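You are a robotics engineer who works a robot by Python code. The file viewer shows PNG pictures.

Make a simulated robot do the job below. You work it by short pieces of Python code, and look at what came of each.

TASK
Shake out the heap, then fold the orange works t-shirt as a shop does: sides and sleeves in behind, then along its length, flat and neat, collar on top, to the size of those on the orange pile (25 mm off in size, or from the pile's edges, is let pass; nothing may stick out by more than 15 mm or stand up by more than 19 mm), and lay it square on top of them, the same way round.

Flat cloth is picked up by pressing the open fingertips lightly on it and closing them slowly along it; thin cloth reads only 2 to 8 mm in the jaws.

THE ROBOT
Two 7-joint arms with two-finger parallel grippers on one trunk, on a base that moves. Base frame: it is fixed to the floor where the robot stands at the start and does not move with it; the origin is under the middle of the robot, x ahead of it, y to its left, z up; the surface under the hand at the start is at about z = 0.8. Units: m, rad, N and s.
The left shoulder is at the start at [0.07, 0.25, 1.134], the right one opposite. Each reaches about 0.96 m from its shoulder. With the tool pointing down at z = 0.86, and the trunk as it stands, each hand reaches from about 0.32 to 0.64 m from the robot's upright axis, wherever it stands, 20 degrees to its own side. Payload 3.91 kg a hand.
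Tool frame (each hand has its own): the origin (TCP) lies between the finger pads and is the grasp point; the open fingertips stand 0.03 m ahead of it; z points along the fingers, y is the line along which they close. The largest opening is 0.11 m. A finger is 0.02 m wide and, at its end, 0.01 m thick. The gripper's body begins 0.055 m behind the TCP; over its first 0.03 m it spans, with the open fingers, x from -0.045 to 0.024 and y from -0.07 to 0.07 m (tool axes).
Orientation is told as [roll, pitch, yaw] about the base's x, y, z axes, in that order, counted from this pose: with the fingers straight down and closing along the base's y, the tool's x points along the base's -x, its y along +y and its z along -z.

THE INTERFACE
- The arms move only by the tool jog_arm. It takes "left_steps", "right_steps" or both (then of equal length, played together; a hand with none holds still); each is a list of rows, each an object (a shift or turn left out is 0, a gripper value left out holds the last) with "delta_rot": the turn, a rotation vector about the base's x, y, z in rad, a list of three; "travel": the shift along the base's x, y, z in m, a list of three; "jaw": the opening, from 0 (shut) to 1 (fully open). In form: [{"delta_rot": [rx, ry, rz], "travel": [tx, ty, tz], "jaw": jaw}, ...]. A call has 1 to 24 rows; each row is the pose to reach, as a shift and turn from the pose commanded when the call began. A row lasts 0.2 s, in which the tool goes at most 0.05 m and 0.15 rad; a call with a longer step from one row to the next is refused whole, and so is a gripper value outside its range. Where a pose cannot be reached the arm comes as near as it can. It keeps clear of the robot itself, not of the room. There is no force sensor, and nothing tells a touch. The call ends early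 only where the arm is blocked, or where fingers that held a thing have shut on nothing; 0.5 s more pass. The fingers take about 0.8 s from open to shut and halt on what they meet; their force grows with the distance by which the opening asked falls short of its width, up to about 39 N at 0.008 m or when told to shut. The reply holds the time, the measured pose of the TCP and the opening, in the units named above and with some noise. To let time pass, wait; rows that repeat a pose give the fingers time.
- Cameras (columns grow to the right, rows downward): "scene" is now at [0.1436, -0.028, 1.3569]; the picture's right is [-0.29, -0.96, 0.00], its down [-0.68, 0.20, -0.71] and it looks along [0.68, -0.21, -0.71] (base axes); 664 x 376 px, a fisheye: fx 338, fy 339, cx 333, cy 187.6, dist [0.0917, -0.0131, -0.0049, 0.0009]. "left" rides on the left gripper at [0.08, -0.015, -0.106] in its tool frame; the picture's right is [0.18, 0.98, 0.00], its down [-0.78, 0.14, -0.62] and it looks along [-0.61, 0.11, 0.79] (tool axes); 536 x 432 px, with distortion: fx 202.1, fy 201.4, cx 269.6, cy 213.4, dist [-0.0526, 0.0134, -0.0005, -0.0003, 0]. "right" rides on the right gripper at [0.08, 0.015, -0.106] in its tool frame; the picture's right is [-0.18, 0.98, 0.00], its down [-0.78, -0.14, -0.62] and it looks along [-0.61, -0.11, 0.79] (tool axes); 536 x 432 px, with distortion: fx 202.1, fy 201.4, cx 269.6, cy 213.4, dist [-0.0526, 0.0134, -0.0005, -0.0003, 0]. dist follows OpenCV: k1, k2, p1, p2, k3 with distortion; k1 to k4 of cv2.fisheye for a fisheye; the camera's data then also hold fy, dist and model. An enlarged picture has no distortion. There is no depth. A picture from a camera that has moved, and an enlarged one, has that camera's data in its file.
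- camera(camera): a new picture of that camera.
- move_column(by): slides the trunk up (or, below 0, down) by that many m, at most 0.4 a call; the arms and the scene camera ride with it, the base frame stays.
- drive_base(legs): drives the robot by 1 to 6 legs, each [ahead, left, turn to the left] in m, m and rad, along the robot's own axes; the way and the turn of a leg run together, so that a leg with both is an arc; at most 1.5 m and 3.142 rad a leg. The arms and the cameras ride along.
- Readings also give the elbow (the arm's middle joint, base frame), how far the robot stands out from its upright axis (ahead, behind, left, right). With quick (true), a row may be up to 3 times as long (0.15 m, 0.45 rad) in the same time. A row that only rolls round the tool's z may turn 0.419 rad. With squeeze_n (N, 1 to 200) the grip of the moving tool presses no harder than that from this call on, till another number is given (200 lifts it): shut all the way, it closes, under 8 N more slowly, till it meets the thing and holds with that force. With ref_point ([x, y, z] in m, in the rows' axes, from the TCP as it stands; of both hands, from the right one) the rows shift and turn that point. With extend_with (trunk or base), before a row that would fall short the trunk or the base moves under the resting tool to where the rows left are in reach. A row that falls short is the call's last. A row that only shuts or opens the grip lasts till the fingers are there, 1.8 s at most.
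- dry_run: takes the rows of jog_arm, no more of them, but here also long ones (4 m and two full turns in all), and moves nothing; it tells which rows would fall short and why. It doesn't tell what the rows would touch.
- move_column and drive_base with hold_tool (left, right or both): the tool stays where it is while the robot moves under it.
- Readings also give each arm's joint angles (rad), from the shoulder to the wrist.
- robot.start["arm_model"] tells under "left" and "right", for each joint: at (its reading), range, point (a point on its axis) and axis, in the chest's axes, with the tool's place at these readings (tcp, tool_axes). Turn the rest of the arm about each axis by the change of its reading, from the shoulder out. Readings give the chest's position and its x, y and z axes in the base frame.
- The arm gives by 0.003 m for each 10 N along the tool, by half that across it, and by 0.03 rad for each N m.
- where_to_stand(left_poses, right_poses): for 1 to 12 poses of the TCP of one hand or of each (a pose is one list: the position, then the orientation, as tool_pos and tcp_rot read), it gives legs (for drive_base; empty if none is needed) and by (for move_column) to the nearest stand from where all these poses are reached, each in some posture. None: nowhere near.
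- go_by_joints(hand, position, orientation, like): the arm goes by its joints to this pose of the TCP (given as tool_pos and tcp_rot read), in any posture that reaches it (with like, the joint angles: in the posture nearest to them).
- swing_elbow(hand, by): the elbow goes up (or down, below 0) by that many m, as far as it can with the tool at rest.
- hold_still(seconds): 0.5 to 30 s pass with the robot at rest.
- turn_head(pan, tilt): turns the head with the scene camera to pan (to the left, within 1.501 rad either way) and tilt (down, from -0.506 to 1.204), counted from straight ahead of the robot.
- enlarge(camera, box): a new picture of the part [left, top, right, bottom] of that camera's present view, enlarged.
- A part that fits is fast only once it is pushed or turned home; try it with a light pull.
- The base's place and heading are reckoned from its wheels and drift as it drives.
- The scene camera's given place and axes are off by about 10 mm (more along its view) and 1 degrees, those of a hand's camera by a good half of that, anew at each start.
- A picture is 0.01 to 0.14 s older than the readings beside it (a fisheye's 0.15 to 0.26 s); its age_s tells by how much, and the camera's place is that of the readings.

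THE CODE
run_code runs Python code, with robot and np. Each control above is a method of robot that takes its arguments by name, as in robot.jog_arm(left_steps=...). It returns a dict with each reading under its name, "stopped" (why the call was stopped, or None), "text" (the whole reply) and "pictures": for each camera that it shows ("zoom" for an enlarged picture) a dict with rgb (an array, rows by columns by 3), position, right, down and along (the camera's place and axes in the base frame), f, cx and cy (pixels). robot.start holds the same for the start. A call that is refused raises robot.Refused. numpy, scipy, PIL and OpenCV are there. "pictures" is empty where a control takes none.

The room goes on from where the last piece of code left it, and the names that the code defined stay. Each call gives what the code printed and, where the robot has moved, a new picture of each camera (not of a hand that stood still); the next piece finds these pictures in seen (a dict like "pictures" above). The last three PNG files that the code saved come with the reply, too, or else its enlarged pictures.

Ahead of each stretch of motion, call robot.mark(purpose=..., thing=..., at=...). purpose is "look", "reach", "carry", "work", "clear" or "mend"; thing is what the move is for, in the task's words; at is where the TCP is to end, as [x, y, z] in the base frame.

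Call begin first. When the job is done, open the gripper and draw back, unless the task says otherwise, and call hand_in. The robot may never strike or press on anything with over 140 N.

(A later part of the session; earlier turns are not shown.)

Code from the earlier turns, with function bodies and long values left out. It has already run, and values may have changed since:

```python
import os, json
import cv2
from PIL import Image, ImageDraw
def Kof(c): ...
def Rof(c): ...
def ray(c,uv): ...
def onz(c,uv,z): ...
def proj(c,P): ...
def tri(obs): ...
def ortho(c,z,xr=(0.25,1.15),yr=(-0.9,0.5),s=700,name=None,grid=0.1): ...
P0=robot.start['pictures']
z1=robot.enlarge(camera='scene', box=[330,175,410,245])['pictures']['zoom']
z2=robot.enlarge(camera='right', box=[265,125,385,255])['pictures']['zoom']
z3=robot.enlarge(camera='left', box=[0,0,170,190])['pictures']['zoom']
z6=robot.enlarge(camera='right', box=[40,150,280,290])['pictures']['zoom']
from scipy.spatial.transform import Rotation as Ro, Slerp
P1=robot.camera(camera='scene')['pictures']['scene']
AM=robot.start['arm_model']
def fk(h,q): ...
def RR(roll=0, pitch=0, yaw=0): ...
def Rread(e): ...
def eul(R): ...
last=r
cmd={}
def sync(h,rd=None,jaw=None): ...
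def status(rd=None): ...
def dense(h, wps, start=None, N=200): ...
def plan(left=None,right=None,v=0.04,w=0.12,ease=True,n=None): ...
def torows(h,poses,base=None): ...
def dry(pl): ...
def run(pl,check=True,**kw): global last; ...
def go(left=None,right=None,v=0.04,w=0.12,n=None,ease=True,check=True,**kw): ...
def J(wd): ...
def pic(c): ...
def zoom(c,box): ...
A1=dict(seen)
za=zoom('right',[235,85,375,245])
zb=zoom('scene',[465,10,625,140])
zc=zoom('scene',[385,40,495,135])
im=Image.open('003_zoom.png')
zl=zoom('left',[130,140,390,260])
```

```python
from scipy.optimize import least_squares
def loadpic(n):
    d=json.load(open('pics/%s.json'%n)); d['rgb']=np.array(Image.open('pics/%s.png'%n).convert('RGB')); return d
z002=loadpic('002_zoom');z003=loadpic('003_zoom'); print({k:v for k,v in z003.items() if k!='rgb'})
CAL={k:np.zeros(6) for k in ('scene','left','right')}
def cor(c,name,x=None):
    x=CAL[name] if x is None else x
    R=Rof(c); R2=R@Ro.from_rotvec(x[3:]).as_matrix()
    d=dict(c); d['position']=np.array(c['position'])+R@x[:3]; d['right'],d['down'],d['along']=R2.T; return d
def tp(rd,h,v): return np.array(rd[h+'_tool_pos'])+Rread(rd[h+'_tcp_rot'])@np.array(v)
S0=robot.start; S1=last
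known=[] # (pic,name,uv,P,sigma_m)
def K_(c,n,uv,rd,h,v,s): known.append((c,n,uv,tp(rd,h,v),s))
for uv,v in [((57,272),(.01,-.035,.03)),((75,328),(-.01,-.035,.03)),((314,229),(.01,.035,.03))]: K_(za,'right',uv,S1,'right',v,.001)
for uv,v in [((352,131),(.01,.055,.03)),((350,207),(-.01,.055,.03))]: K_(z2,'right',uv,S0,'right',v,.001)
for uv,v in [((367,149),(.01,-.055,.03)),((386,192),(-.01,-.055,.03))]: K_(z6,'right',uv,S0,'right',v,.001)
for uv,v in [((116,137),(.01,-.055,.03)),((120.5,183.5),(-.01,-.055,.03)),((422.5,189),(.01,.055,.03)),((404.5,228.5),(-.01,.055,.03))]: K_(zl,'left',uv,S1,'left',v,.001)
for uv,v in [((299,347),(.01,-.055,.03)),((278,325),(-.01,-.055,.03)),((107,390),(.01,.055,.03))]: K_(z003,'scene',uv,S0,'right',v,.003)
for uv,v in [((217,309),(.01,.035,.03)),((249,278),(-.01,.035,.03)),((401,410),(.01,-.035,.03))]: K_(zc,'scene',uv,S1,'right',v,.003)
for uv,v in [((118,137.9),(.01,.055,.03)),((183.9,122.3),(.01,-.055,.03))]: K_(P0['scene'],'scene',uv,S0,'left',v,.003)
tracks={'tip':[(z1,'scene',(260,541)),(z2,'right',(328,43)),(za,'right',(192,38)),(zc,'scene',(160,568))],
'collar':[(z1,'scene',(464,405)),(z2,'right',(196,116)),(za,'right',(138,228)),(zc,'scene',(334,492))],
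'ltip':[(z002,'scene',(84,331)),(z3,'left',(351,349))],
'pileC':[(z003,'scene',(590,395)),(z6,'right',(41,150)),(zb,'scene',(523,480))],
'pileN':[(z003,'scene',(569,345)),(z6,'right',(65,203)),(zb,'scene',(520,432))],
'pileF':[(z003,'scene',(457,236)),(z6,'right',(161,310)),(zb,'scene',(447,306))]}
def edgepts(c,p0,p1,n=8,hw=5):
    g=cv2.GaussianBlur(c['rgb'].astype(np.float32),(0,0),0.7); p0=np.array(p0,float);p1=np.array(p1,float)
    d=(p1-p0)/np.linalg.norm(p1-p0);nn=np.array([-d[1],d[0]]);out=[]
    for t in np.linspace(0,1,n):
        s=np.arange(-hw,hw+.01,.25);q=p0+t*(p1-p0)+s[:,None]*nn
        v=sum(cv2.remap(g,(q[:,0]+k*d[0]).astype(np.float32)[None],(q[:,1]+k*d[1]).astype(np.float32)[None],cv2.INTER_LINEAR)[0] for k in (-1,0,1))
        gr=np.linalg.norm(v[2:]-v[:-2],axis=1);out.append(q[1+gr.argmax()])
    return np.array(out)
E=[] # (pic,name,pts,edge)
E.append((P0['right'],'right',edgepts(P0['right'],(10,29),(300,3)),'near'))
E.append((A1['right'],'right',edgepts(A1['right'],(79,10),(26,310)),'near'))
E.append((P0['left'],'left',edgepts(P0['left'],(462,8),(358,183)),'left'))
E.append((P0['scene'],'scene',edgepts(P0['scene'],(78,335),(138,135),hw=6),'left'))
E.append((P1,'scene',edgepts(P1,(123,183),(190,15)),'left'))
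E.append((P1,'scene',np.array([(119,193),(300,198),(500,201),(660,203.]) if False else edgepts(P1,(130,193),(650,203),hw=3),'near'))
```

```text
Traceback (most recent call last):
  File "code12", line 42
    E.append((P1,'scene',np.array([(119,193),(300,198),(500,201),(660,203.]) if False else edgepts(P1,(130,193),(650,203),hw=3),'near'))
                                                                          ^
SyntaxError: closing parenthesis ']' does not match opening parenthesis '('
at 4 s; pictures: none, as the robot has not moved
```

```python
from scipy.optimize import least_squares
def loadpic(n):
    d=json.load(open('pics/%s.json'%n)); d['rgb']=np.array(Image.open('pics/%s.png'%n).convert('RGB')); return d
z002=loadpic('002_zoom');z003=loadpic('003_zoom'); print({k:v for k,v in z003.items() if k!='rgb'})
CAL={k:np.zeros(6) for k in ('scene','left','right')}
def cor(c,name,x=None):
    x=CAL[name] if x is None else x
    R=Rof(c); R2=R@Ro.from_rotvec(x[3:]).as_matrix()
    d=dict(c); d['position']=np.array(c['position'])+R@x[:3]; d['right'],d['down'],d['along']=R2.T; return d
def tp(rd,h,v): return np.array(rd[h+'_tool_pos'])+Rread(rd[h+'_tcp_rot'])@np.array(v)
S0=robot.start; S1=last
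known=[] # (pic,name,uv,P,sigma_m)
def K_(c,n,uv,rd,h,v,s): known.append((c,n,uv,tp(rd,h,v),s))
for uv,v in [((57,272),(.01,-.035,.03)),((75,328),(-.01,-.035,.03)),((314,229),(.01,.035,.03))]: K_(za,'right',uv,S1,'right',v,.001)
for uv,v in [((352,131),(.01,.055,.03)),((350,207),(-.01,.055,.03))]: K_(z2,'right',uv,S0,'right',v,.001)
for uv,v in [((367,149),(.01,-.055,.03)),((386,192),(-.01,-.055,.03))]: K_(z6,'right',uv,S0,'right',v,.001)
for uv,v in [((116,137),(.01,-.055,.03)),((120.5,183.5),(-.01,-.055,.03)),((422.5,189),(.01,.055,.03)),((404.5,228.5),(-.01,.055,.03))]: K_(zl,'left',uv,S1,'left',v,.001)
for uv,v in [((299,347),(.01,-.055,.03)),((278,325),(-.01,-.055,.03)),((107,390),(.01,.055,.03))]: K_(z003,'scene',uv,S0,'right',v,.003)
for uv,v in [((217,309),(.01,.035,.03)),((249,278),(-.01,.035,.03)),((401,410),(.01,-.035,.03))]: K_(zc,'scene',uv,S1,'right',v,.003)
for uv,v in [((118,137.9),(.01,.055,.03)),((183.9,122.3),(.01,-.055,.03))]: K_(P0['scene'],'scene',uv,S0,'left',v,.003)
tracks={'tip':[(z1,'scene',(260,541)),(z2,'right',(328,43)),(za,'right',(192,38)),(zc,'scene',(160,568))],
'collar':[(z1,'scene',(464,405)),(z2,'right',(196,116)),(za,'right',(138,228)),(zc,'scene',(334,492))],
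'ltip':[(z002,'scene',(84,331)),(z3,'left',(351,349))],
'pileC':[(z003,'scene',(590,395)),(z6,'right',(41,150)),(zb,'scene',(523,480))],
'pileN':[(z003,'scene',(569,345)),(z6,'right',(65,203)),(zb,'scene',(520,432))],
'pileF':[(z003,'scene',(457,236)),(z6,'right',(161,310)),(zb,'scene',(447,306))]}
def edgepts(c,p0,p1,n=8,hw=5):
    g=cv2.GaussianBlur(c['rgb'].astype(np.float32),(0,0),0.7); p0=np.array(p0,float);p1=np.array(p1,float)
    d=(p1-p0)/np.linalg.norm(p1-p0);nn=np.array([-d[1],d[0]]);out=[]
    for t in np.linspace(0,1,n):
        s=np.arange(-hw,hw+.01,.25);q=p0+t*(p1-p0)+s[:,None]*nn
        v=sum(cv2.remap(g,(q[:,0]+k*d[0]).astype(np.float32)[None],(q[:,1]+k*d[1]).astype(np.float32)[None],cv2.INTER_LINEAR)[0] for k in (-1,0,1))
        gr=np.linalg.norm(v[2:]-v[:-2],axis=1);out.append(q[1+gr.argmax()])
    return np.array(out)
E=[]
E.append((P0['right'],'right',edgepts(P0['right'],(10,29),(300,3)),'near'))
E.append((A1['right'],'right',edgepts(A1['right'],(79,10),(26,310)),'near'))
E.append((P0['left'],'left',edgepts(P0['left'],(462,8),(358,183)),'left'))
E.append((P0['scene'],'scene',edgepts(P0['scene'],(78,335),(138,135),hw=6),'left'))
E.append((P1,'scene',edgepts(P1,(123,183),(190,15)),'left'))
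E.append((P1,'scene',edgepts(P1,(130,193),(650,203),hw=3),'near'))
def solve(verbose=True):
    names=list(tracks); ks=['scene','left','right']
    x0=np.r_[np.zeros(18),[0.416,0.387,0.8,-0.103],np.concatenate([tri([(c,uv) for c,n,uv in tracks[t]])[0] for t in names])]
    def perp(c,uv,P):
        d=ray(c,uv)[0];e=P-c['position'];return (e-d*(e@d))
    def res(x,det=False):
        C={k:x[6*i:6*i+6] for i,k in enumerate(ks)};o=[];D={}
        for k in ks:
            s=np.array([.007,.007,.012,.012,.012,.012])*(1 if k=='scene' else .6);o.append(C[k]/s)
        for i,(c,n,uv,P,s) in enumerate(known): e=perp(cor(c,n,C[n]),uv,P);o.append(e/s);D['k%d'%i]=np.linalg.norm(e)
        for i,t in enumerate(names):
            for j,(c,n,uv) in enumerate(tracks[t]): e=perp(cor(c,n,C[n]),uv,x[22+3*i:25+3*i]);o.append(e/.002);D[t+str(j)]=np.linalg.norm(e)
        u=np.array([np.cos(x[21]),np.sin(x[21])]);v=np.array([-u[1],u[0]])
        for i,(c,n,pts,e) in enumerate(E):
            q=(onz(cor(c,n,C[n]),pts,x[20])[:,:2]-x[18:20])@(u if e=='near' else v);o.append(q/.004);D['E%d'%i]=q
        return D if det else np.concatenate(o)
    s=least_squares(res,x0,loss='soft_l1',x_scale=0.01)
    for i,k in enumerate(ks): CAL[k]=s.x[6*i:6*i+6]
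    if verbose:
        print({k:np.round(v,4) for k,v in CAL.items()});print('table',s.x[18:22])
        for i,t in enumerate(names): print(t,np.round(s.x[22+3*i:25+3*i],4))
        print({k:np.round(v*1000,1) for k,v in res(s.x,True).items()})
    return s.x
X=solve()
```

```text
{'position': [0.1436, -0.028, 1.3569], 'right': [-0.2902, -0.957, 0.0003], 'down': [-0.6757, 0.2047, -0.7081], 'along': [0.6776, -0.2057, -0.7061], 'f': 1048.8, 'cx': -146.9, 'cy': 413.6, 'age_s': 0.222}
{'scene': array([ 0.0019, -0.0051, -0.0035,  0.0042,  0.0084,  0.0002]), 'left': array([ 0.0067,  0.0004,  0.0067, -0.0052, -0.0006, -0.0023]), 'right': array([-0.0048, -0.0005,  0.0062,  0.0056,  0.0006, -0.0002])}
table [ 0.42668216  0.38820111  0.79486893 -0.10951778]
tip [ 0.5268 -0.2122  0.8004]
collar [ 0.5474 -0.281   0.8128]
ltip [ 0.7522 -0.1102  0.8084]
pileC [ 0.509  -0.701   0.8462]
pileN [ 0.5602 -0.7327  0.8415]
pileF [ 0.7035 -0.748   0.8423]
{'k0': np.float64(0.5), 'k1': np.float64(0.4), 'k2': np.float64(1.0), 'k3': np.float64(0.7), 'k4': np.float64(1.1), 'k5': np.float64(0.8), 'k6': np.float64(0.6), 'k7': np.float64(0.7), 'k8': np.float64(0.9), 'k9': np.float64(1.0), 'k10': np.float64(0.4), 'k11': np.float64(0.9), 'k12': np.float64(1.8), 'k13': np.float64(2.1), 'k14': np.float64(3.2), 'k15': np.float64(3.0), 'k16': np.float64(1.5), 'k17': np.float64(2.4), 'k18': np.float64(3.4), 'tip0': np.float64(0.2), 'tip1': np.float64(0.6), 'tip2': np.float64(0.4), 'tip3': np.float64(0.4), 'collar0': np.float64(1.2), 'collar1': np.float64(0.6), 'collar2': np.float64(0.5), 'collar3': np.float64(0.2), 'ltip0': np.float64(1.9), 'ltip1': np.float64(1.9), 'pileC0': np.float64(1.5), 'pileC1': np.float64(0.5), 'pileC2': np.float64(1.2), 'pileN0': np.float64(0.9), 'pileN1': np.float64(0.3), 'pileN2':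 np.float64(0.8), 'pileF0': np.float64(0.8), 'pileF1': np.float64(0.1), 'pileF2': np.float64(0.9), 'E0': array([-1. , -0.4, -0.3,  0.9, -0.1,  0.6,  0.8,  0.7]), 'E1': array([ 0.6,  0.6,  0.1,  0.4, -0.4, -0. , -0.2, -1.1]), 'E2': array([-0.8, -0.7, -0.6, -0.2, -0.5, -0.2, -0.4, -0.4]), 'E3': array([-0.3, -0.1, -0.3, -1.1, -1.1,  1.4, -1.1, -0.1]), 'E4': array([ 1.2,  1. ,  0.3, -1. , -0.7,  0.5,  4.7,  2.3]), 'E5': array([ 0.4, -0.5,  0.1,  0.2, -0.8, -0.3,  0.1, -0.3])}
at 4 s; pictures: none, as the robot has not moved
```

```python
ZT=0.795
robot.mark(purpose='reach',thing='orange t-shirt, by the collar',at=[0.547,-0.268,0.829])
go(right=[([0.548,-0.267,0.87],None,J(0.058)),([0.547,-0.268,0.829],None,J(0.058))],v=0.025)
status()
go(right=[(None,None,0.0)],n=4,ease=False,check=False)
status()
```

```text
left [0.6261 0.1219 1.1118] rpy [0.2 0.1 0.6] err mm [-1.1  0.9  0.2] rot [0. 0. 0.] w 0.1101 q [1.894, 0.494, -1.614, 1.496, 1.845, -1.703, 1.025] elb [0.4131, 0.4219, 1.2499]
right [ 0.5454 -0.2672  0.837 ] rpy [  0.9  -0.4 -44.9] err mm [-1.6  0.8  8. ] rot [ 0.006 -0.016  0.002] w 0.0576 q [1.454, 0.932, -1.709, 1.895, -1.724, 1.36, -1.372] elb [0.322, -0.5591, 1.1039]
t 5.4 stopped None base [0.0013, -0.0038, 0.001] chest [0.0028, -0.0002, 1.1355]
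left [0.6269 0.1223 1.1116] rpy [0.1 0.1 0.6] err mm [-0.3  1.3  0. ] rot [-0.001 -0.     0.   ] w 0.1101 q [1.895, 0.494, -1.614, 1.496, 1.845, -1.703, 1.025] elb [0.4131, 0.4219, 1.2499]
right [ 0.5468 -0.2657  0.8371] rpy [  0.7  -0.2 -45.1] err mm [-0.2  2.3  8.1] rot [ 0.006 -0.011 -0.002] w 0.0058 q [1.454, 0.927, -1.707, 1.892, -1.719, 1.363, -1.368] elb [0.3239, -0.558, 1.103]
t 11.5 stopped None base [0.0014, -0.0038, 0.001] chest [0.0035, 0.0002, 1.1355]
at 12 s; pictures: scene, right
```

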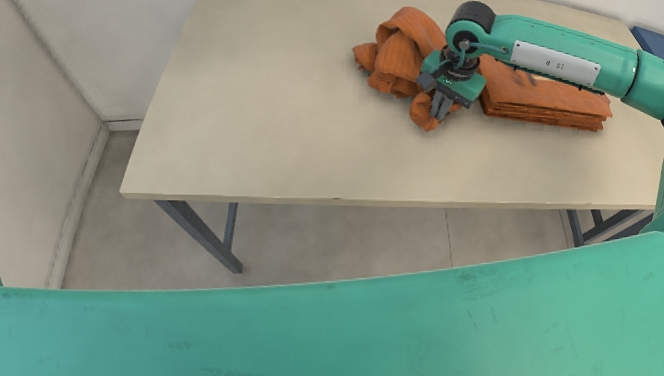

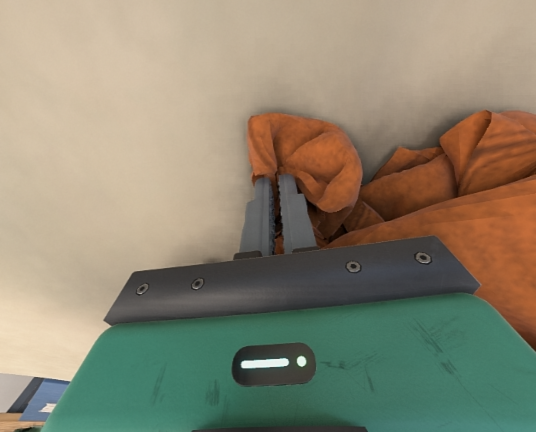

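```python
robot.mark(purpose='work',thing='shake out the heap: lift the t-shirt',at=[0.60,-0.2,1.12])
go(right=[([0.555,-0.26,0.92],None),([0.60,-0.20,1.12],RR(yaw=-20))],v=0.03)
status()
```

```text
left [0.6274 0.1216 1.1113] rpy [0.2 0.1 0.6] err mm [ 0.2  0.6 -0.3] rot [0. 0. 0.] w 0.1101 q [1.897, 0.494, -1.613, 1.497, 1.847, -1.705, 1.026] elb [0.4131, 0.4219, 1.2499]
right [ 0.5984 -0.1997  1.1208] rpy [ -0.1   0.2 -20. ] err mm [-1.6  0.3  0.8] rot [-0.001  0.004  0.   ] w 0.0019 q [1.854, 0.686, -1.504, 1.637, -1.332, 1.798, -1.808] elb [0.3788, -0.4879, 1.2259]
t 15.0 stopped None base [0.0014, -0.0038, 0.001] chest [0.0049, -0.0003, 1.1342]
at 15 s; pictures: scene, right
```

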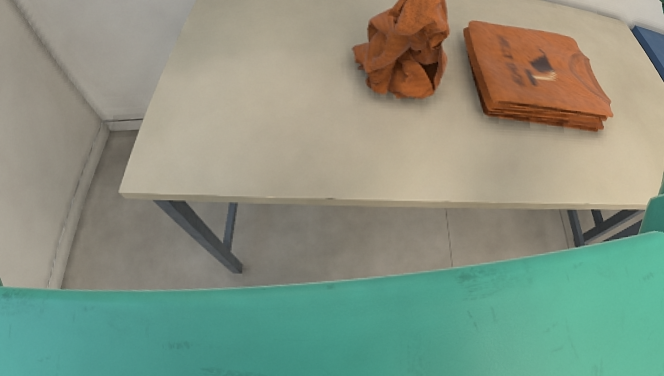

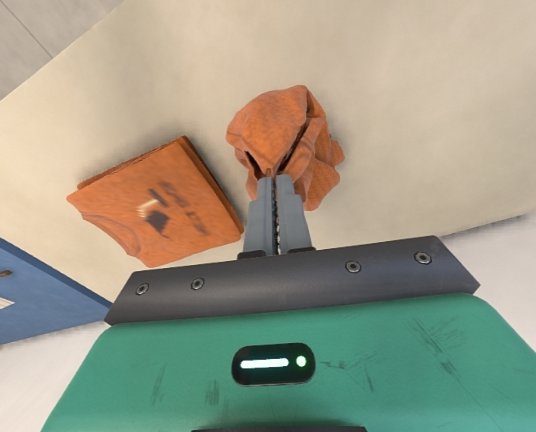

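```python
A2=dict(seen)
pa=zoom('scene',[455,10,625,140])
pb=zoom('right',[55,120,255,280])
pc=zoom('scene',[335,0,465,110])
```

```text
at 16 s; pictures: 039_zoom.png, 040_zoom.png, 041_zoom.png
```

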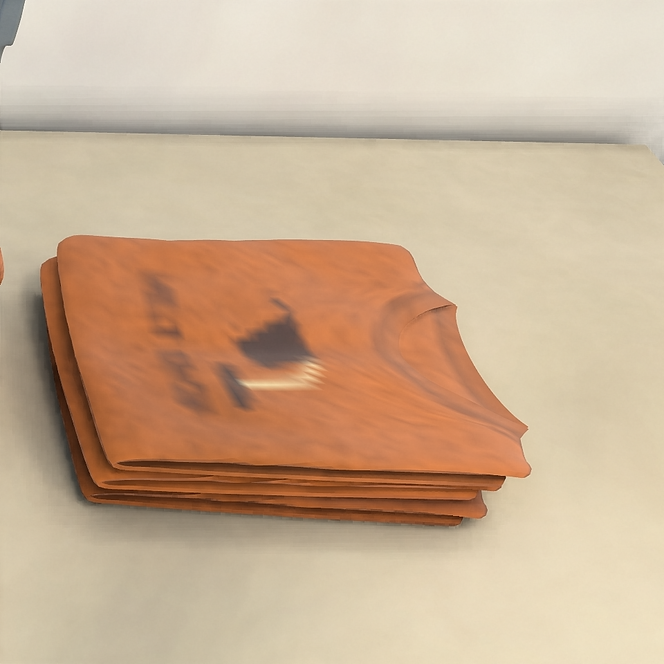

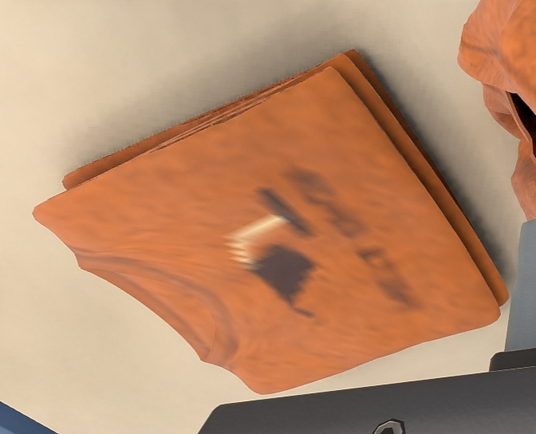

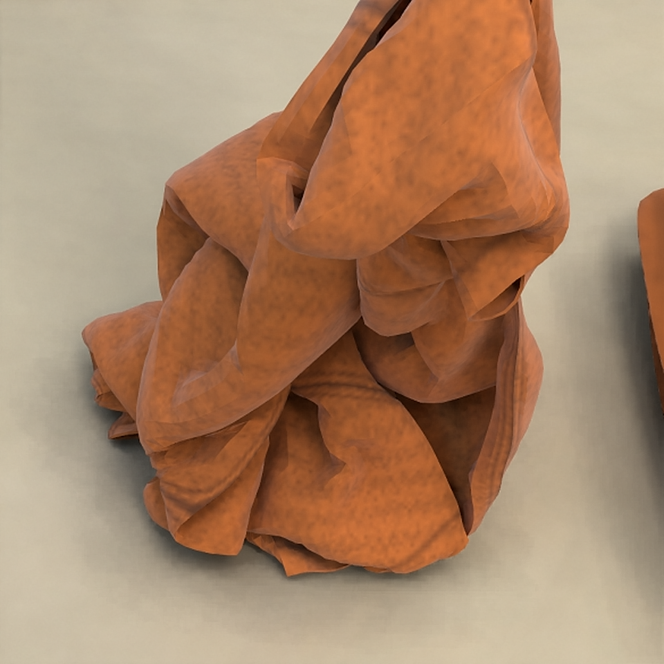

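```python
tracks['pileC']+=[(pa,'scene',(531,473)),(pb,'right',(33,213))]
tracks['pileN']+=[(pa,'scene',(528,429)),(pb,'right',(79,266))]
tracks['pileF']+=[(pa,'scene',(457,306)),(pb,'right',(202,361))]
tracks['print']=[(pa,'scene',(241,383)),(pb,'right',(282,219)),(zb,'scene',(221,385))]
tracks['pileFL']=[(pa,'scene',(62,241)),(pb,'right',(499,316))]
tracks['pileFR']=[(pa,'scene',(406,249)),(pb,'right',(258,392))]
X=solve()
TA=X[21]; TC=X[18:20].copy()
def setT(c,a):
    global TC,TA,U,V
    TC=np.array(c);TA=a;U=np.array([np.cos(a),np.sin(a),0]);V=np.array([-np.sin(a),np.cos(a),0])
setT(TC,TA)
def W(u,v,z): return np.r_[TC,0]+u*U+v*V+[0,0,z]
def T(P):
    P=np.array(P,float).reshape(-1,3);q=P-np.r_[TC,0];return np.c_[q@U,q@V,P[:,2]]
def orthoT(c,z,ur=(-0.1,0.78),vr=(-1.15,0.08),s=800,name=None,grid=0.1):
    H=int((ur[1]-ur[0])*s);Wd=int((vr[1]-vr[0])*s)
    UU,VV=np.meshgrid(ur[1]-np.arange(H)/s,vr[1]-np.arange(Wd)/s,indexing='ij')
    P=np.r_[TC,0]+UU.reshape(-1,1)*U+VV.reshape(-1,1)*V+[0,0,z]
    uv=proj(c,P).reshape(H,Wd,2).astype(np.float32)
    im=cv2.remap(np.ascontiguousarray(c['rgb']),uv[...,0],uv[...,1],cv2.INTER_CUBIC)
    if grid:
        ov=im.copy()
        for x in np.arange(np.ceil(ur[0]/grid)*grid,ur[1],grid):
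            v=int(round((ur[1]-x)*s));cv2.line(ov,(0,v),(Wd,v),(0,255,255),1)
            for q in (im,ov): cv2.putText(q,'%.2f'%x,(2,v-2),0,0.4,(0,0,255),1)
        for y in np.arange(np.ceil(vr[0]/grid)*grid,vr[1],grid):
            u=int(round((vr[1]-y)*s));cv2.line(ov,(u,0),(u,H),(0,255,255),1)
            for q in (im,ov): cv2.putText(q,'%.2f'%y,(u+2,12),0,0.4,(0,0,255),1)
        im=cv2.addWeighted(im,0.75,ov,0.25,0)
    if name: Image.fromarray(im).save(name)
    return im
orthoT(cor(pa,'scene'),0.846,(0.1,0.55),(-1.15,-0.68),1600,'p_a.png',0.05)
orthoT(cor(pb,'right'),0.846,(0.1,0.55),(-1.15,-0.68),1600,'p_b.png',0.05);
```

```text
{'scene': array([ 0.0023, -0.0048, -0.0034,  0.0051,  0.008 ,  0.0002]), 'left': array([ 0.0067,  0.0003,  0.0067, -0.0055, -0.0007, -0.0024]), 'right': array([-0.0047, -0.0009,  0.006 ,  0.0038,  0.0003, -0.0023])}
table [ 0.4266305   0.38795754  0.79516393 -0.10916688]
tip [ 0.5268 -0.2123  0.8007]
collar [ 0.5475 -0.2811  0.813 ]
ltip [ 0.7523 -0.1102  0.8088]
pileC [ 0.5066 -0.695   0.8503]
pileN [ 0.5608 -0.7336  0.8404]
pileF [ 0.7088 -0.7541  0.8381]
print [ 0.6177 -0.507   0.8518]
pileFL [ 0.8092 -0.4141  0.8494]
pileFR [ 0.768  -0.7217  0.8536]
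{'k0': np.float64(0.5), 'k1': np.float64(0.3), 'k2': np.float64(1.1), 'k3': np.float64(0.6), 'k4': np.float64(1.2), 'k5': np.float64(0.8), 'k6': np.float64(0.5), 'k7': np.float64(0.7), 'k8': np.float64(0.9), 'k9': np.float64(1.0), 'k10': np.float64(0.4), 'k11': np.float64(0.8), 'k12': np.float64(1.7), 'k13': np.float64(2.0), 'k14': np.float64(2.9), 'k15': np.float64(2.8), 'k16': np.float64(1.4), 'k17': np.float64(2.6), 'k18': np.float64(3.6), 'tip0': np.float64(0.2), 'tip1': np.float64(0.4), 'tip2': np.float64(0.4), 'tip3': np.float64(0.4), 'collar0': np.float64(1.2), 'collar1': np.float64(0.6), 'collar2': np.float64(0.4), 'collar3': np.float64(0.2), 'ltip0': np.float64(2.1), 'ltip1': np.float64(2.1), 'pileC0': np.float64(1.8), 'pileC1': np.float64(2.2), 'pileC2': np.float64(0.5), 'pileC3': np.float64(0.5), 'pileC4': np.float64(2.2), 'pileN0': np.float64(1.0), 'pileN1': np.float64(1.1), 'pileN2': np.float64(0.9), 'pileN3': np.float64(1.0), 'pileN4': np.float64(1.5), 'pileF0': np.float64(1.1), 'pileF1': np.float64(1.0), 'pileF2': np.float64(0.6), 'pileF3': np.float64(0.7), 'pileF4': np.float64(0.5), 'print0': np.float64(0.8), 'print1': np.float64(1.0), 'print2': np.float64(0.8), 'pileFL0': np.float64(0.7), 'pileFL1': np.float64(0.7), 'pileFR0': np.float64(0.4), 'pileFR1': np.float64(0.4), 'E0': array([-0.7, -0. , -0. ,  1.2,  0.2,  0.7,  1. ,  0.8]), 'E1': array([ 0.5,  0.5,  0. ,  0.3, -0.5, -0.2, -0.4, -1.5]), 'E2': array([-0.8, -0.7, -0.6, -0.2, -0.5, -0.2, -0.4, -0.4]), 'E3': array([-0.5, -0.3, -0.4, -1.2, -1.2,  1.4, -1. ,  0.1]), 'E4': array([ 1.1,  1. ,  0.4, -0.9, -0.6,  0.6,  4.8,  2.6]), 'E5': array([ 0.5, -0.4,  0.1,  0.1, -0.9, -0.5, -0.2, -0.7])}
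at 16 s; pictures: p_a.png, p_b.png
```

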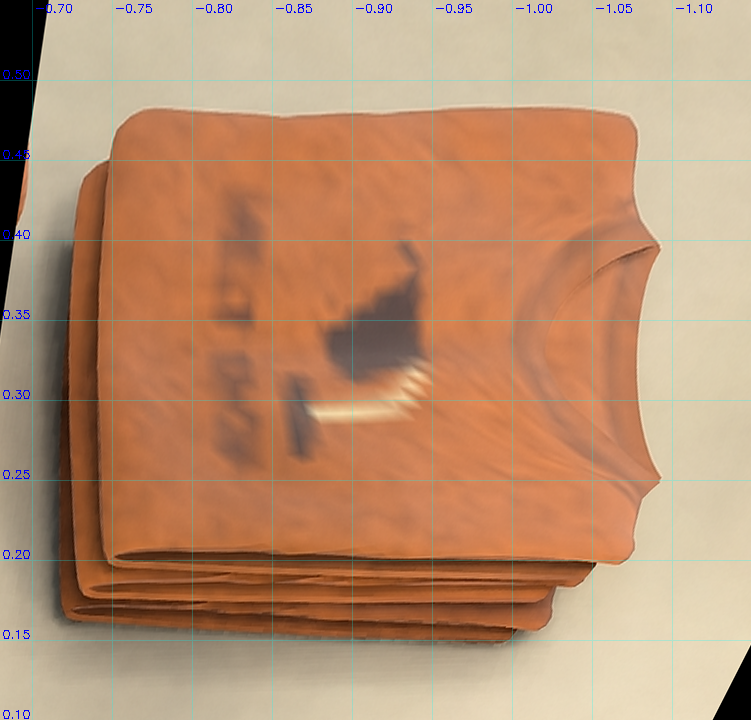

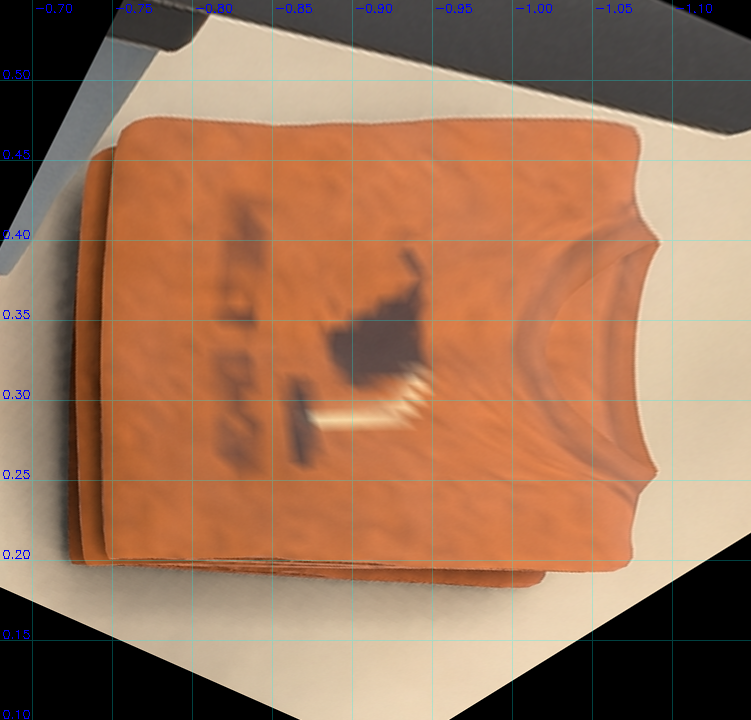

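```python
robot.mark(purpose='work',thing='shake out the heap: lift the t-shirt clear',at=[0.64,-0.03,1.63])
go(right=[([0.64,-0.03,1.33],RR(pitch=-40,yaw=15))],left=[([0.50,0.36,1.08],RR(pitch=-30,yaw=-30))])
status()
last=robot.move_column(by=0.3); 
for h in cmd: cmd[h]=(cmd[h][0]+[0,0,0.3],cmd[h][1],cmd[h][2])
last=robot.turn_head(pan=-0.03,tilt=0.58)
status()
```

```text
left [0.4983 0.3611 1.0806] rpy [ -0.3 -30.2 -29.6] err mm [-1.7  1.1  0.6] rot [-0.005 -0.001  0.005] w 0.1101 q [1.81, 1.435, -1.484, 2.178, 1.656, -1.302, 0.257] elb [0.1423, 0.644, 1.1531]
right [ 0.6371 -0.0293  1.3314] rpy [ -0.2 -40.   15.1] err mm [-2.9  0.7  1.4] rot [-0.002 -0.     0.   ] w 0.0019 q [2.093, 0.375, -1.368, 1.492, -1.658, 1.553, -2.25] elb [0.3969, -0.379, 1.3262]
t 19.0 stopped None base [0.0014, -0.0038, 0.001] chest [0.0037, 0.0011, 1.1334]
left [0.4991 0.3619 1.3796] rpy [ -0.3 -30.2 -29.6] err mm [-0.9  1.9 -0.4] rot [-0.005 -0.001  0.005] w 0.1101 q [1.834, 1.436, -1.513, 2.18, 1.656, -1.297, 0.255] elb [0.1409, 0.6439, 1.454]
right [ 0.6386 -0.0287  1.6308] rpy [ -0.3 -40.   15.1] err mm [-1.4  1.3  0.8] rot [-0.004 -0.001 -0.001] w 0.0019 q [2.094, 0.377, -1.374, 1.494, -1.656, 1.548, -2.248] elb [0.396, -0.3791, 1.6271]
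t 24.6 stopped None base [0.0014, -0.0038, 0.001] chest [0.005, 0.002, 1.434]
at 25 s; pictures: scene, right, left
```

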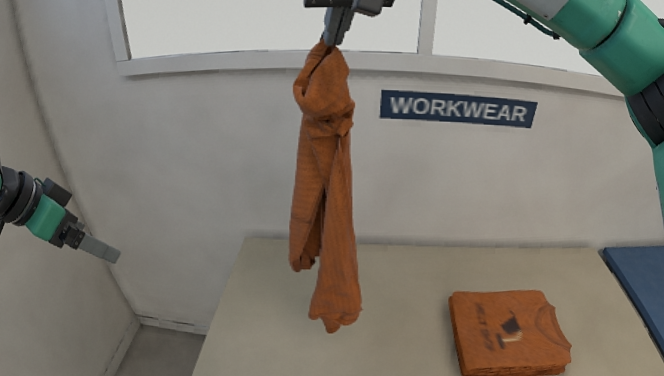

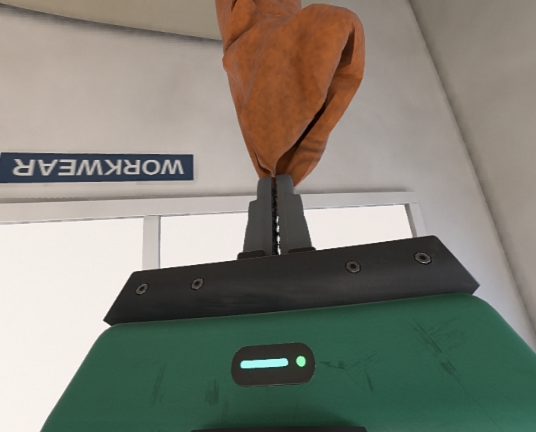

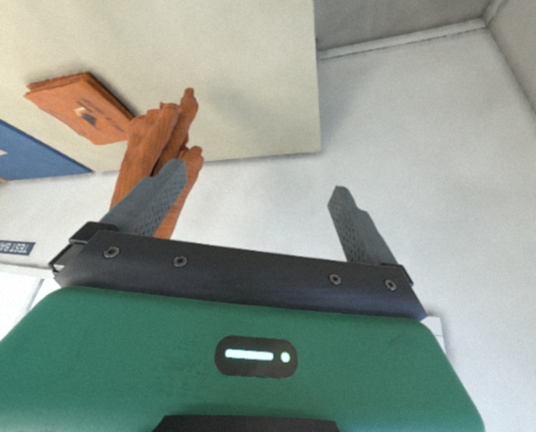

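```python
B1=dict(seen)
h1=zoom('scene',[260,25,390,155])
h2=zoom('scene',[250,110,400,240])
h3=zoom('scene',[260,210,390,340])
```

```text
at 25 s; pictures: 047_zoom.png, 048_zoom.png, 049_zoom.png
```

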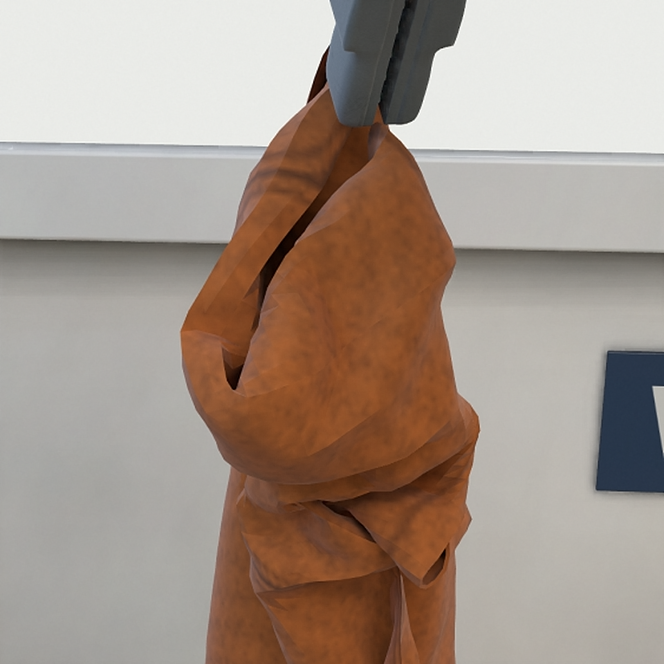

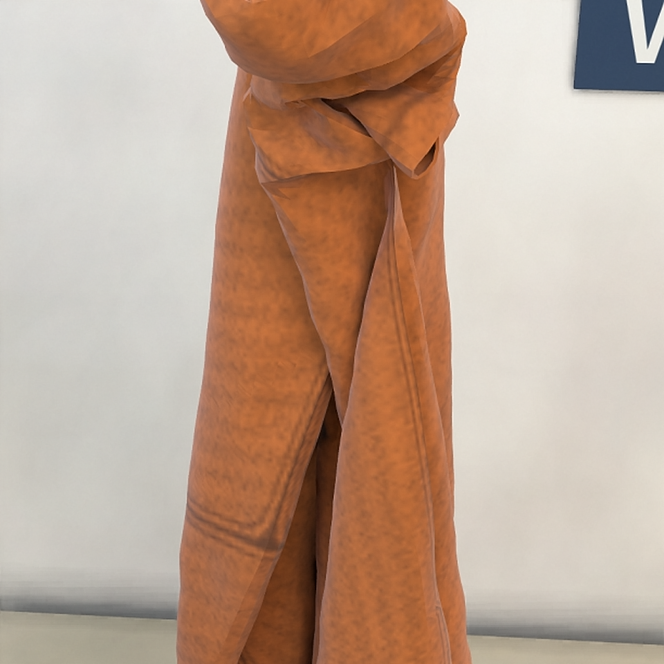

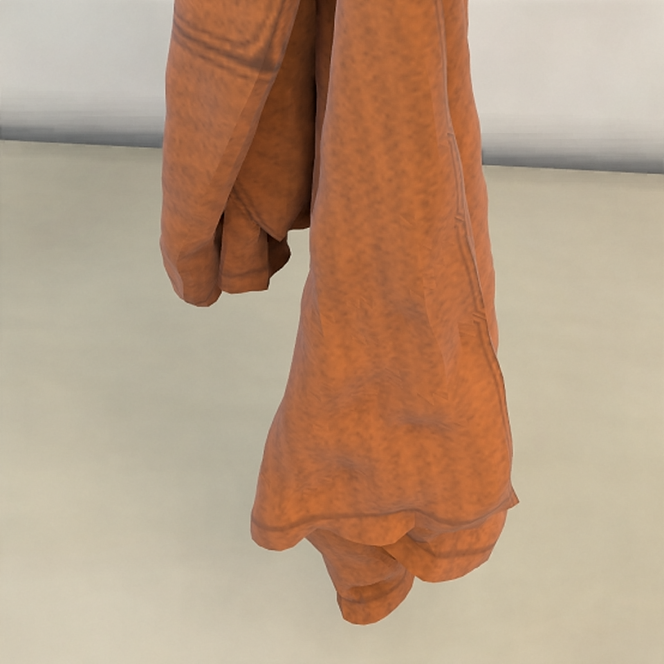

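```python
robot.mark(purpose='work',thing='shake out the heap',at=list(cmd['right'][0]))
p,R,j=cmd['right']
seq=[(0,0.06),(0,0.12),(0,0.12),(0,-0.02),(0,-0.02),(0,0.12),(0,0.12),(0,-0.02),(0,-0.02),(0,0.12),(0,0.12),(0,-0.02),(0,-0.02),(0,0)]
pl={'right':[(p+[0,a,b],R,0.0) for a,b in seq]}
run(pl,quick=True)
last=robot.hold_still(seconds=1.0)
status()
h1=zoom('scene',[250,25,400,175])
h2=zoom('scene',[230,140,430,340])
```

```text
left [0.4991 0.3616 1.3805] rpy [ -0.3 -30.2 -29.6] err mm [-0.9  1.6  0.5] rot [-0.005 -0.001  0.005] w 0.1101 q [1.836, 1.435, -1.51, 2.18, 1.66, -1.3, 0.257] elb [0.1409, 0.6439, 1.454]
right [ 0.6365 -0.028   1.6322] rpy [ -0.3 -40.   15.1] err mm [-3.5  2.   2.2] rot [-0.004 -0.001 -0.001] w 0.0019 q [2.098, 0.375, -1.372, 1.492, -1.653, 1.553, -2.246] elb [0.3962, -0.3782, 1.6281]
t 30.1 stopped None base [0.0014, -0.0038, 0.001] chest [0.0052, 0.0017, 1.4327]
at 30 s; pictures: scene, 053_zoom.png, 054_zoom.png
```

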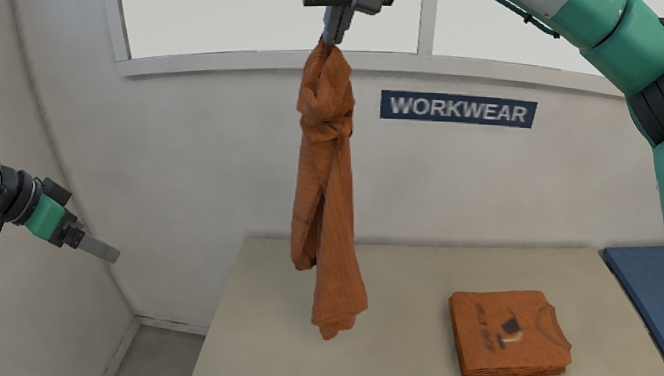

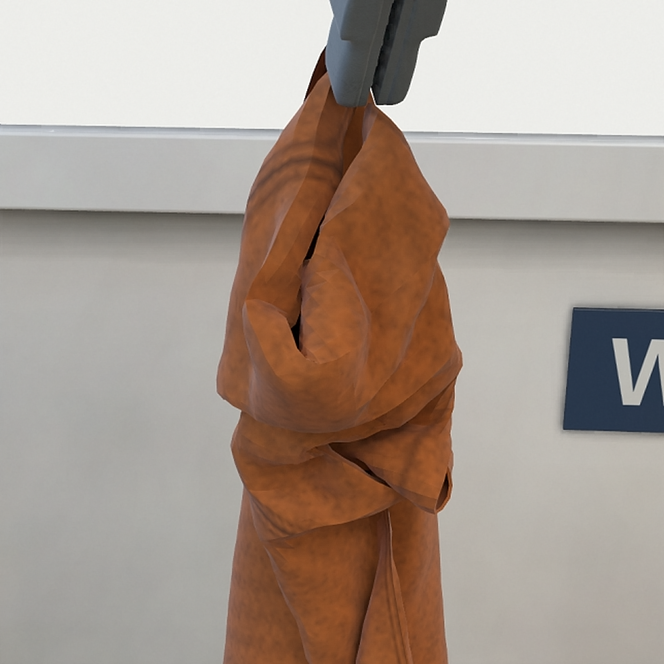

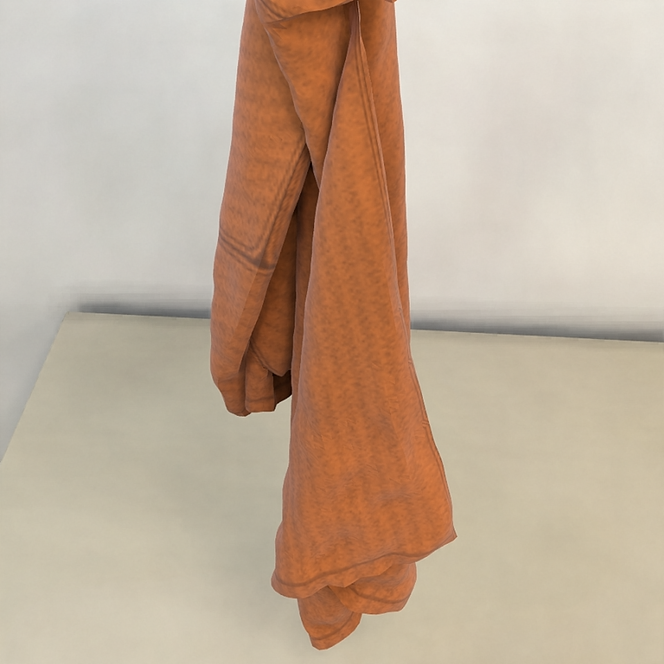

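```python
l1=zoom('left',[70,70,250,250])
h3=zoom('scene',[280,180,345,280])
```

```text
at 30 s; pictures: 056_zoom.png, 057_zoom.png
```

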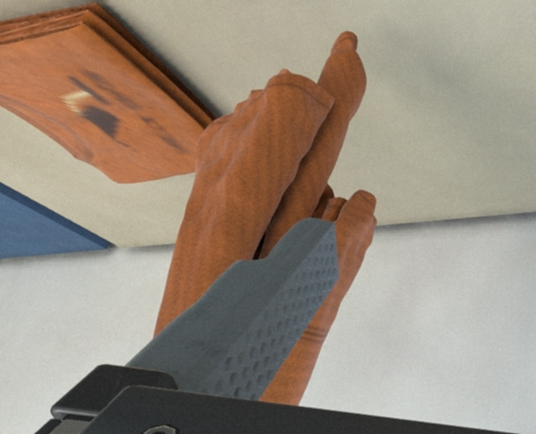

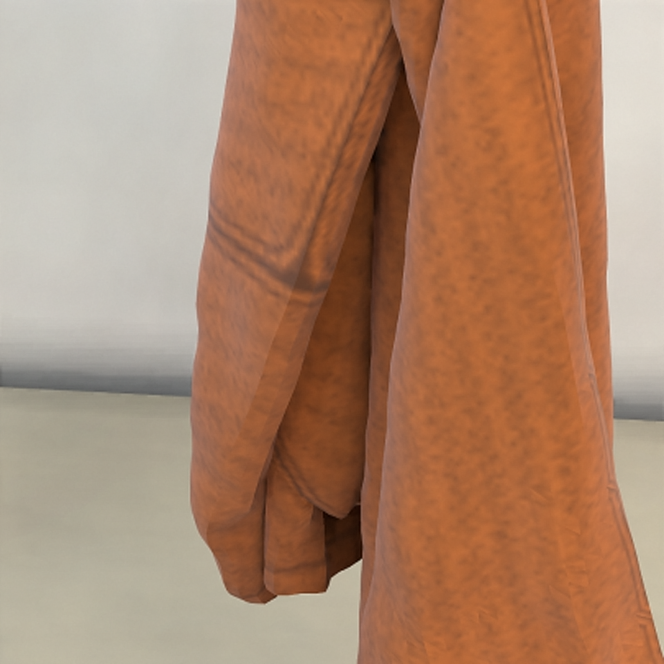

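```python
def tri2(*obs): 
    p,e=tri([(cor(c,n),uv) for c,n,uv in obs]); return np.round(p,4),[list(x) for x in e]
for uv in [(210,220),(260,255),(305,285)]:
    print(uv,tri2((h3,'scene',uv),(l1,'left',(318,333))))
print('cuff',tri2((h3,'scene',(250,600)),(l1,'left',(365,193))))
print('low hem',tri2((h2,'scene',(322,648)),(l1,'left',(346,32))))
print('near hem corner',tri2((h2,'scene',(456,538)),(l1,'left',(215,120))))
print('near hem fold',tri2((h2,'scene',(275,585)),(l1,'left',(333,98))))
def epi(c1,n1,uv,c2,n2,ds):
    a=cor(c1,n1);b=cor(c2,n2);P=a['position']+np.outer(ds,ray(a,uv)[0]);return np.c_[np.round(P,3),np.round(proj(b,P))]
print(epi(h3,'scene',(305,285),l1,'left',np.arange(0.6,0.76,0.02)))
```

```text
(210, 220) (array([0.7017, 0.0546, 1.2672]), [[np.float64(-1.6), np.float64(-9.8)], [np.float64(-1.1), np.float64(-3.0)]])
(260, 255) (array([0.708 , 0.0413, 1.2565]), [[np.float64(-5.7), np.float64(-30.8)], [np.float64(-3.6), np.float64(-9.2)]])
(305, 285) (array([0.7137, 0.029 , 1.2471]), [[np.float64(-9.9), np.float64(-48.9)], [np.float64(-6.0), np.float64(-14.3)]])
cuff (array([0.713 , 0.0511, 1.0861]), [[np.float64(-0.0), np.float64(-6.3)], [np.float64(-0.6), np.float64(-2.0)]])
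low hem (array([ 0.6674, -0.01  ,  0.8496]), [[np.float64(0.2), np.float64(-1.3)], [np.float64(-0.3), np.float64(-0.9)]])
near hem corner (array([ 0.6272, -0.1062,  1.0316]), [[np.float64(-0.6), np.float64(11.2)], [np.float64(2.9), np.float64(7.3)]])
near hem fold (array([0.6487, 0.0247, 0.9853]), [[np.float64(1.1), np.float64(-17.0)], [np.float64(-4.1), np.float64(-11.8)]])
[[6.210e-01 2.200e-02 1.302e+00 2.030e+02 3.310e+02]
 [6.370e-01 2.200e-02 1.290e+00 2.260e+02 3.250e+02]
 [6.520e-01 2.300e-02 1.277e+00 2.470e+02 3.200e+02]
 [6.680e-01 2.400e-02 1.264e+00 2.660e+02 3.150e+02]
 [6.830e-01 2.500e-02 1.252e+00 2.840e+02 3.100e+02]
 [6.990e-01 2.600e-02 1.239e+00 3.010e+02 3.060e+02]
 [7.140e-01 2.700e-02 1.226e+00 3.160e+02 3.020e+02]
 [7.300e-01 2.700e-02 1.214e+00 3.300e+02 2.980e+02]
 [7.450e-01 2.800e-02 1.201e+00 3.440e+02 2.940e+02]]
at 30 s; pictures: none, as the robot has not moved
```

```python
def ik(h,p,R,q0=None,chest=None,yaw=0.0,qpref=None):
    ch=np.array(chest if chest is not None else last['chest position']); Rb=Ro.from_euler('z',yaw).as_matrix()
    pl=Rb.T@(np.array(p)-ch); Rl=Rb.T@R
    rg=np.array(AM[h]['range']); q0=np.array(q0 if q0 is not None else last[h+'_joint angles'],float); qp=q0 if qpref is None else qpref
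    def f(q):
        a,b,_=fk(h,q); return np.r_[(a-pl)*100,Ro.from_matrix(b@Rl.T).as_rotvec()*20,(q-qp)*0.05]
    s=least_squares(f,np.clip(q0,rg[:,0]+.03,rg[:,1]-.03),bounds=(rg[:,0]+.02,rg[:,1]-.02))
    e=f(s.x); return np.round(s.x,2),round(np.linalg.norm(e[:3])*10,1),round(np.linalg.norm(e[3:6])/20,3),np.round(Rb@fk(h,s.x)[2][3]+ch,2)
def tipto(tip,R): return np.array(tip)-R[:,2]*0.03
tipR=cmd['right'][0]+cmd['right'][1][:,2]*0.03
for pit,yw in [(-10,-60),(0,-75),(0,-90),(-20,-60)]:
    R=RR(pitch=pit,yaw=yw); print(pit,yw,dry(plan(right=[(tipto(tipR,R),R)])),ik('right',tipto(tipR,R),R))
# fingers leaning forward-left while the jaw turns
for yw in (-60,-90):
    R=Ro.from_rotvec(np.radians(25)*np.array([0.5,-0.866,0])).as_matrix()@RR(yaw=yw); print(yw,dry(plan(right=[(tipto(tipR,R),R)])),ik('right',tipto(tipR,R),R))
for h,s in (('left',1),('right',-1)):
    for x in (0.35,0.55,0.78):
        for yw in (-90,90):
            print(h,x,yw,ik(h,[x,0.32*s,0.83],RR(yaw=yw),q0=S0[h+'_joint angles'],chest=[0,0,1.17]))
```

```text
-10 -60 every row is in reach (array([ 2.23, -0.02, -1.75,  0.71, -1.17,  1.99, -1.38]), np.float64(0.0), np.float64(0.0), array([ 0.39, -0.22,  1.68]))
0 -75 every row is in reach (array([ 2.2 ,  0.01, -1.71,  0.66, -1.06,  1.99, -1.12]), np.float64(0.0), np.float64(0.0), array([ 0.39, -0.23,  1.67]))
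0 -90 every row is in reach (array([ 2.2 ,  0.01, -1.71,  0.66, -1.06,  1.99, -0.86]), np.float64(0.0), np.float64(0.0), array([ 0.39, -0.23,  1.67]))
-20 -60 every row is in reach (array([ 2.26, -0.04, -1.79,  0.78, -1.27,  1.99, -1.37]), np.float64(0.0), np.float64(0.0), array([ 0.38, -0.21,  1.68]))
-60 every row is in reach (array([ 2.09,  0.3 , -1.37,  1.22, -1.4 ,  1.67, -1.09]), np.float64(0.0), np.float64(0.0), array([ 0.41, -0.35,  1.63]))
-90 every row is in reach (array([ 2.11,  0.31, -1.4 ,  1.22, -1.38,  1.65, -0.57]), np.float64(0.0), np.float64(0.0), array([ 0.4 , -0.35,  1.63]))
left 0.35 -90 (array([ 1.57,  1.27, -2.11,  2.37,  1.17, -1.21, -0.4 ]), np.float64(0.0), np.float64(0.0), array([0.2 , 0.63, 1.16]))
left 0.35 90 (array([ 1.37,  1.3 , -1.89,  2.37,  1.16, -1.27,  2.71]), np.float64(0.0), np.float64(0.0), array([0.19, 0.63, 1.14]))
left 0.55 -90 (array([ 1.54,  0.96, -1.93,  1.8 ,  1.46, -1.2 , -0.71]), np.float64(0.0), np.float64(0.0), array([0.31, 0.57, 1.16]))
left 0.55 90 (array([ 1.46,  0.97, -1.82,  1.8 ,  1.43, -1.25,  2.42]), np.float64(0.0), np.float64(0.0), array([0.3 , 0.57, 1.14]))
left 0.78 -90 (array([ 1.42,  0.44, -1.74,  0.73,  1.65, -1.32, -1.28]), np.float64(0.0), np.float64(0.0), array([0.43, 0.4 , 1.11]))
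left 0.78 90 (array([ 1.44,  0.44, -1.79,  0.73,  1.7 , -1.3 ,  1.86]), np.float64(0.0), np.float64(0.0), array([0.43, 0.4 , 1.12]))
right 0.35 -90 (array([ 1.26,  1.31, -1.77,  2.37, -1.99,  1.29, -0.45]), np.float64(0.0), np.float64(0.0), array([ 0.18, -0.63,  1.13]))
right 0.35 90 (array([ 1.85,  0.99, -2.55,  2.44, -2.21,  1.11, -2.98]), np.float64(27.9), np.float64(0.21), array([ 0.29, -0.58,  1.22]))
right 0.55 -90 (array([ 1.35,  0.99, -1.68,  1.79, -1.76,  1.32, -0.73]), np.float64(0.0), np.float64(0.0), array([ 0.3 , -0.57,  1.12]))
right 0.55 90 (array([ 1.9 ,  0.74, -2.55,  2.02, -2.12,  0.83, -2.98]), np.float64(34.8), np.float64(0.402), array([ 0.36, -0.51,  1.25]))
right 0.78 -90 (array([ 1.39,  0.45, -1.67,  0.73, -1.55,  1.34, -1.28]), np.float64(0.0), np.float64(0.0), array([ 0.43, -0.4 ,  1.1 ]))
right 0.78 90 (array([ 1.78,  0.52, -2.55,  1.44, -2.17,  0.48, -2.98]), np.float64(44.0), np.float64(0.663), array([ 0.41, -0.44,  1.23]))
at 30 s; pictures: scene
```

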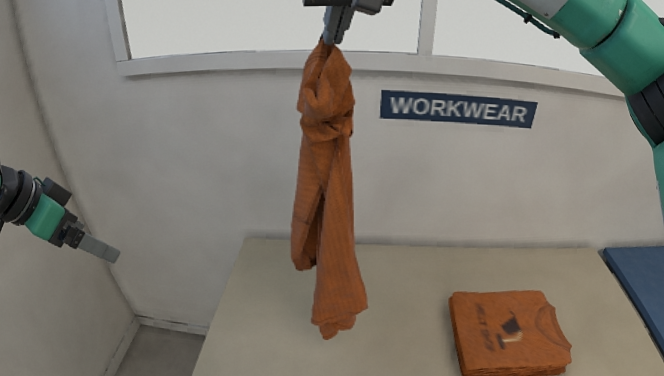

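```python
robot.mark(purpose='reach',thing='free shoulder of the t-shirt',at=[0.675,0.025,1.255])
RL=RR(pitch=-90,yaw=-12)
pl=plan(left=[([0.50,0.18,1.29],RR(pitch=-70,yaw=-20),J(0.07)),([0.565,0.05,1.26],RL,J(0.045))])
print(dry(pl)); run(pl); status()
l1=zoom('left',[170,40,370,240])
h3=zoom('scene',[270,170,350,290])
```

```text
left hand would fall short: row 6, 7 (row 6: joint 4 at its end (1 is at the shoulder); short by 0.024 m and 0.105 rad; another posture of the arm reaches the last pose; with extend_with the robot looks for a place from which the rows are in reach)
DRY: left hand would fall short: row 6, 7 (row 6: joint 4 at its end (1 is at the shoulder); short by 0.024 m and 0.105 rad; another posture of the arm reaches the last pose; with extend_with the robot looks for a place from which the rows are in reach)
Traceback (most recent call last):
  File "code24", line 5, in <module>
    print(dry(pl)); run(pl); status()
                    ~~~^^^^
  File "code7", line 62, in run
    print('DRY:',t); raise RuntimeError('not reachable')
                     ^^^^^^^^^^^^^^^^^^^^^^^^^^^^^^^^^^^
RuntimeError: not reachable
at 30 s; pictures: scene
```

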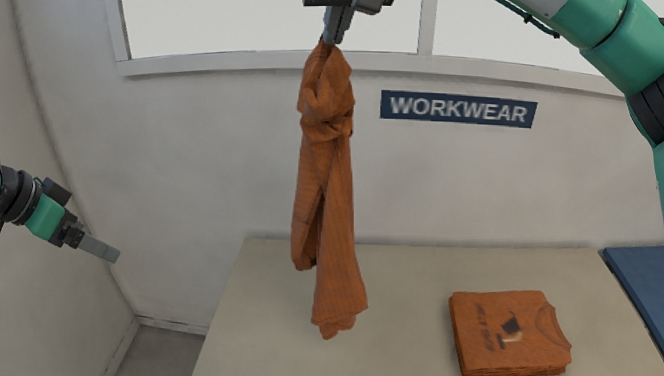

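```python
RL=RR(pitch=-88,yaw=-15)
pl=plan(left=[([0.56,0.19,1.28],RR(pitch=-68,yaw=-25),J(0.07)),([0.575,0.055,1.255],RL,J(0.045))])
run(pl); status()
l1=zoom('left',[170,40,370,240])
h3=zoom('scene',[270,170,350,290])
```

```text
left [0.573  0.056  1.2551] rpy [ -1.2 -88.  -13.9] err mm [-2.   1.   0.1] rot [-0.001  0.    -0.002] w 0.0451 q [1.059, 0.644, -1.555, 2.197, -0.469, -1.288, 1.559] elb [0.3591, 0.4741, 1.2719]
right [ 0.6361 -0.0285  1.6324] rpy [ -0.2 -40.   15.1] err mm [-3.9  1.5  2.4] rot [-0.002 -0.     0.   ] w 0.0019 q [2.1, 0.375, -1.374, 1.497, -1.653, 1.552, -2.243] elb [0.3959, -0.3788, 1.6289]
t 33.1 stopped None base [0.0014, -0.0038, 0.001] chest [0.0057, 0.001, 1.4345]
at 33 s; pictures: scene, left, 070_zoom.png, 071_zoom.png
```

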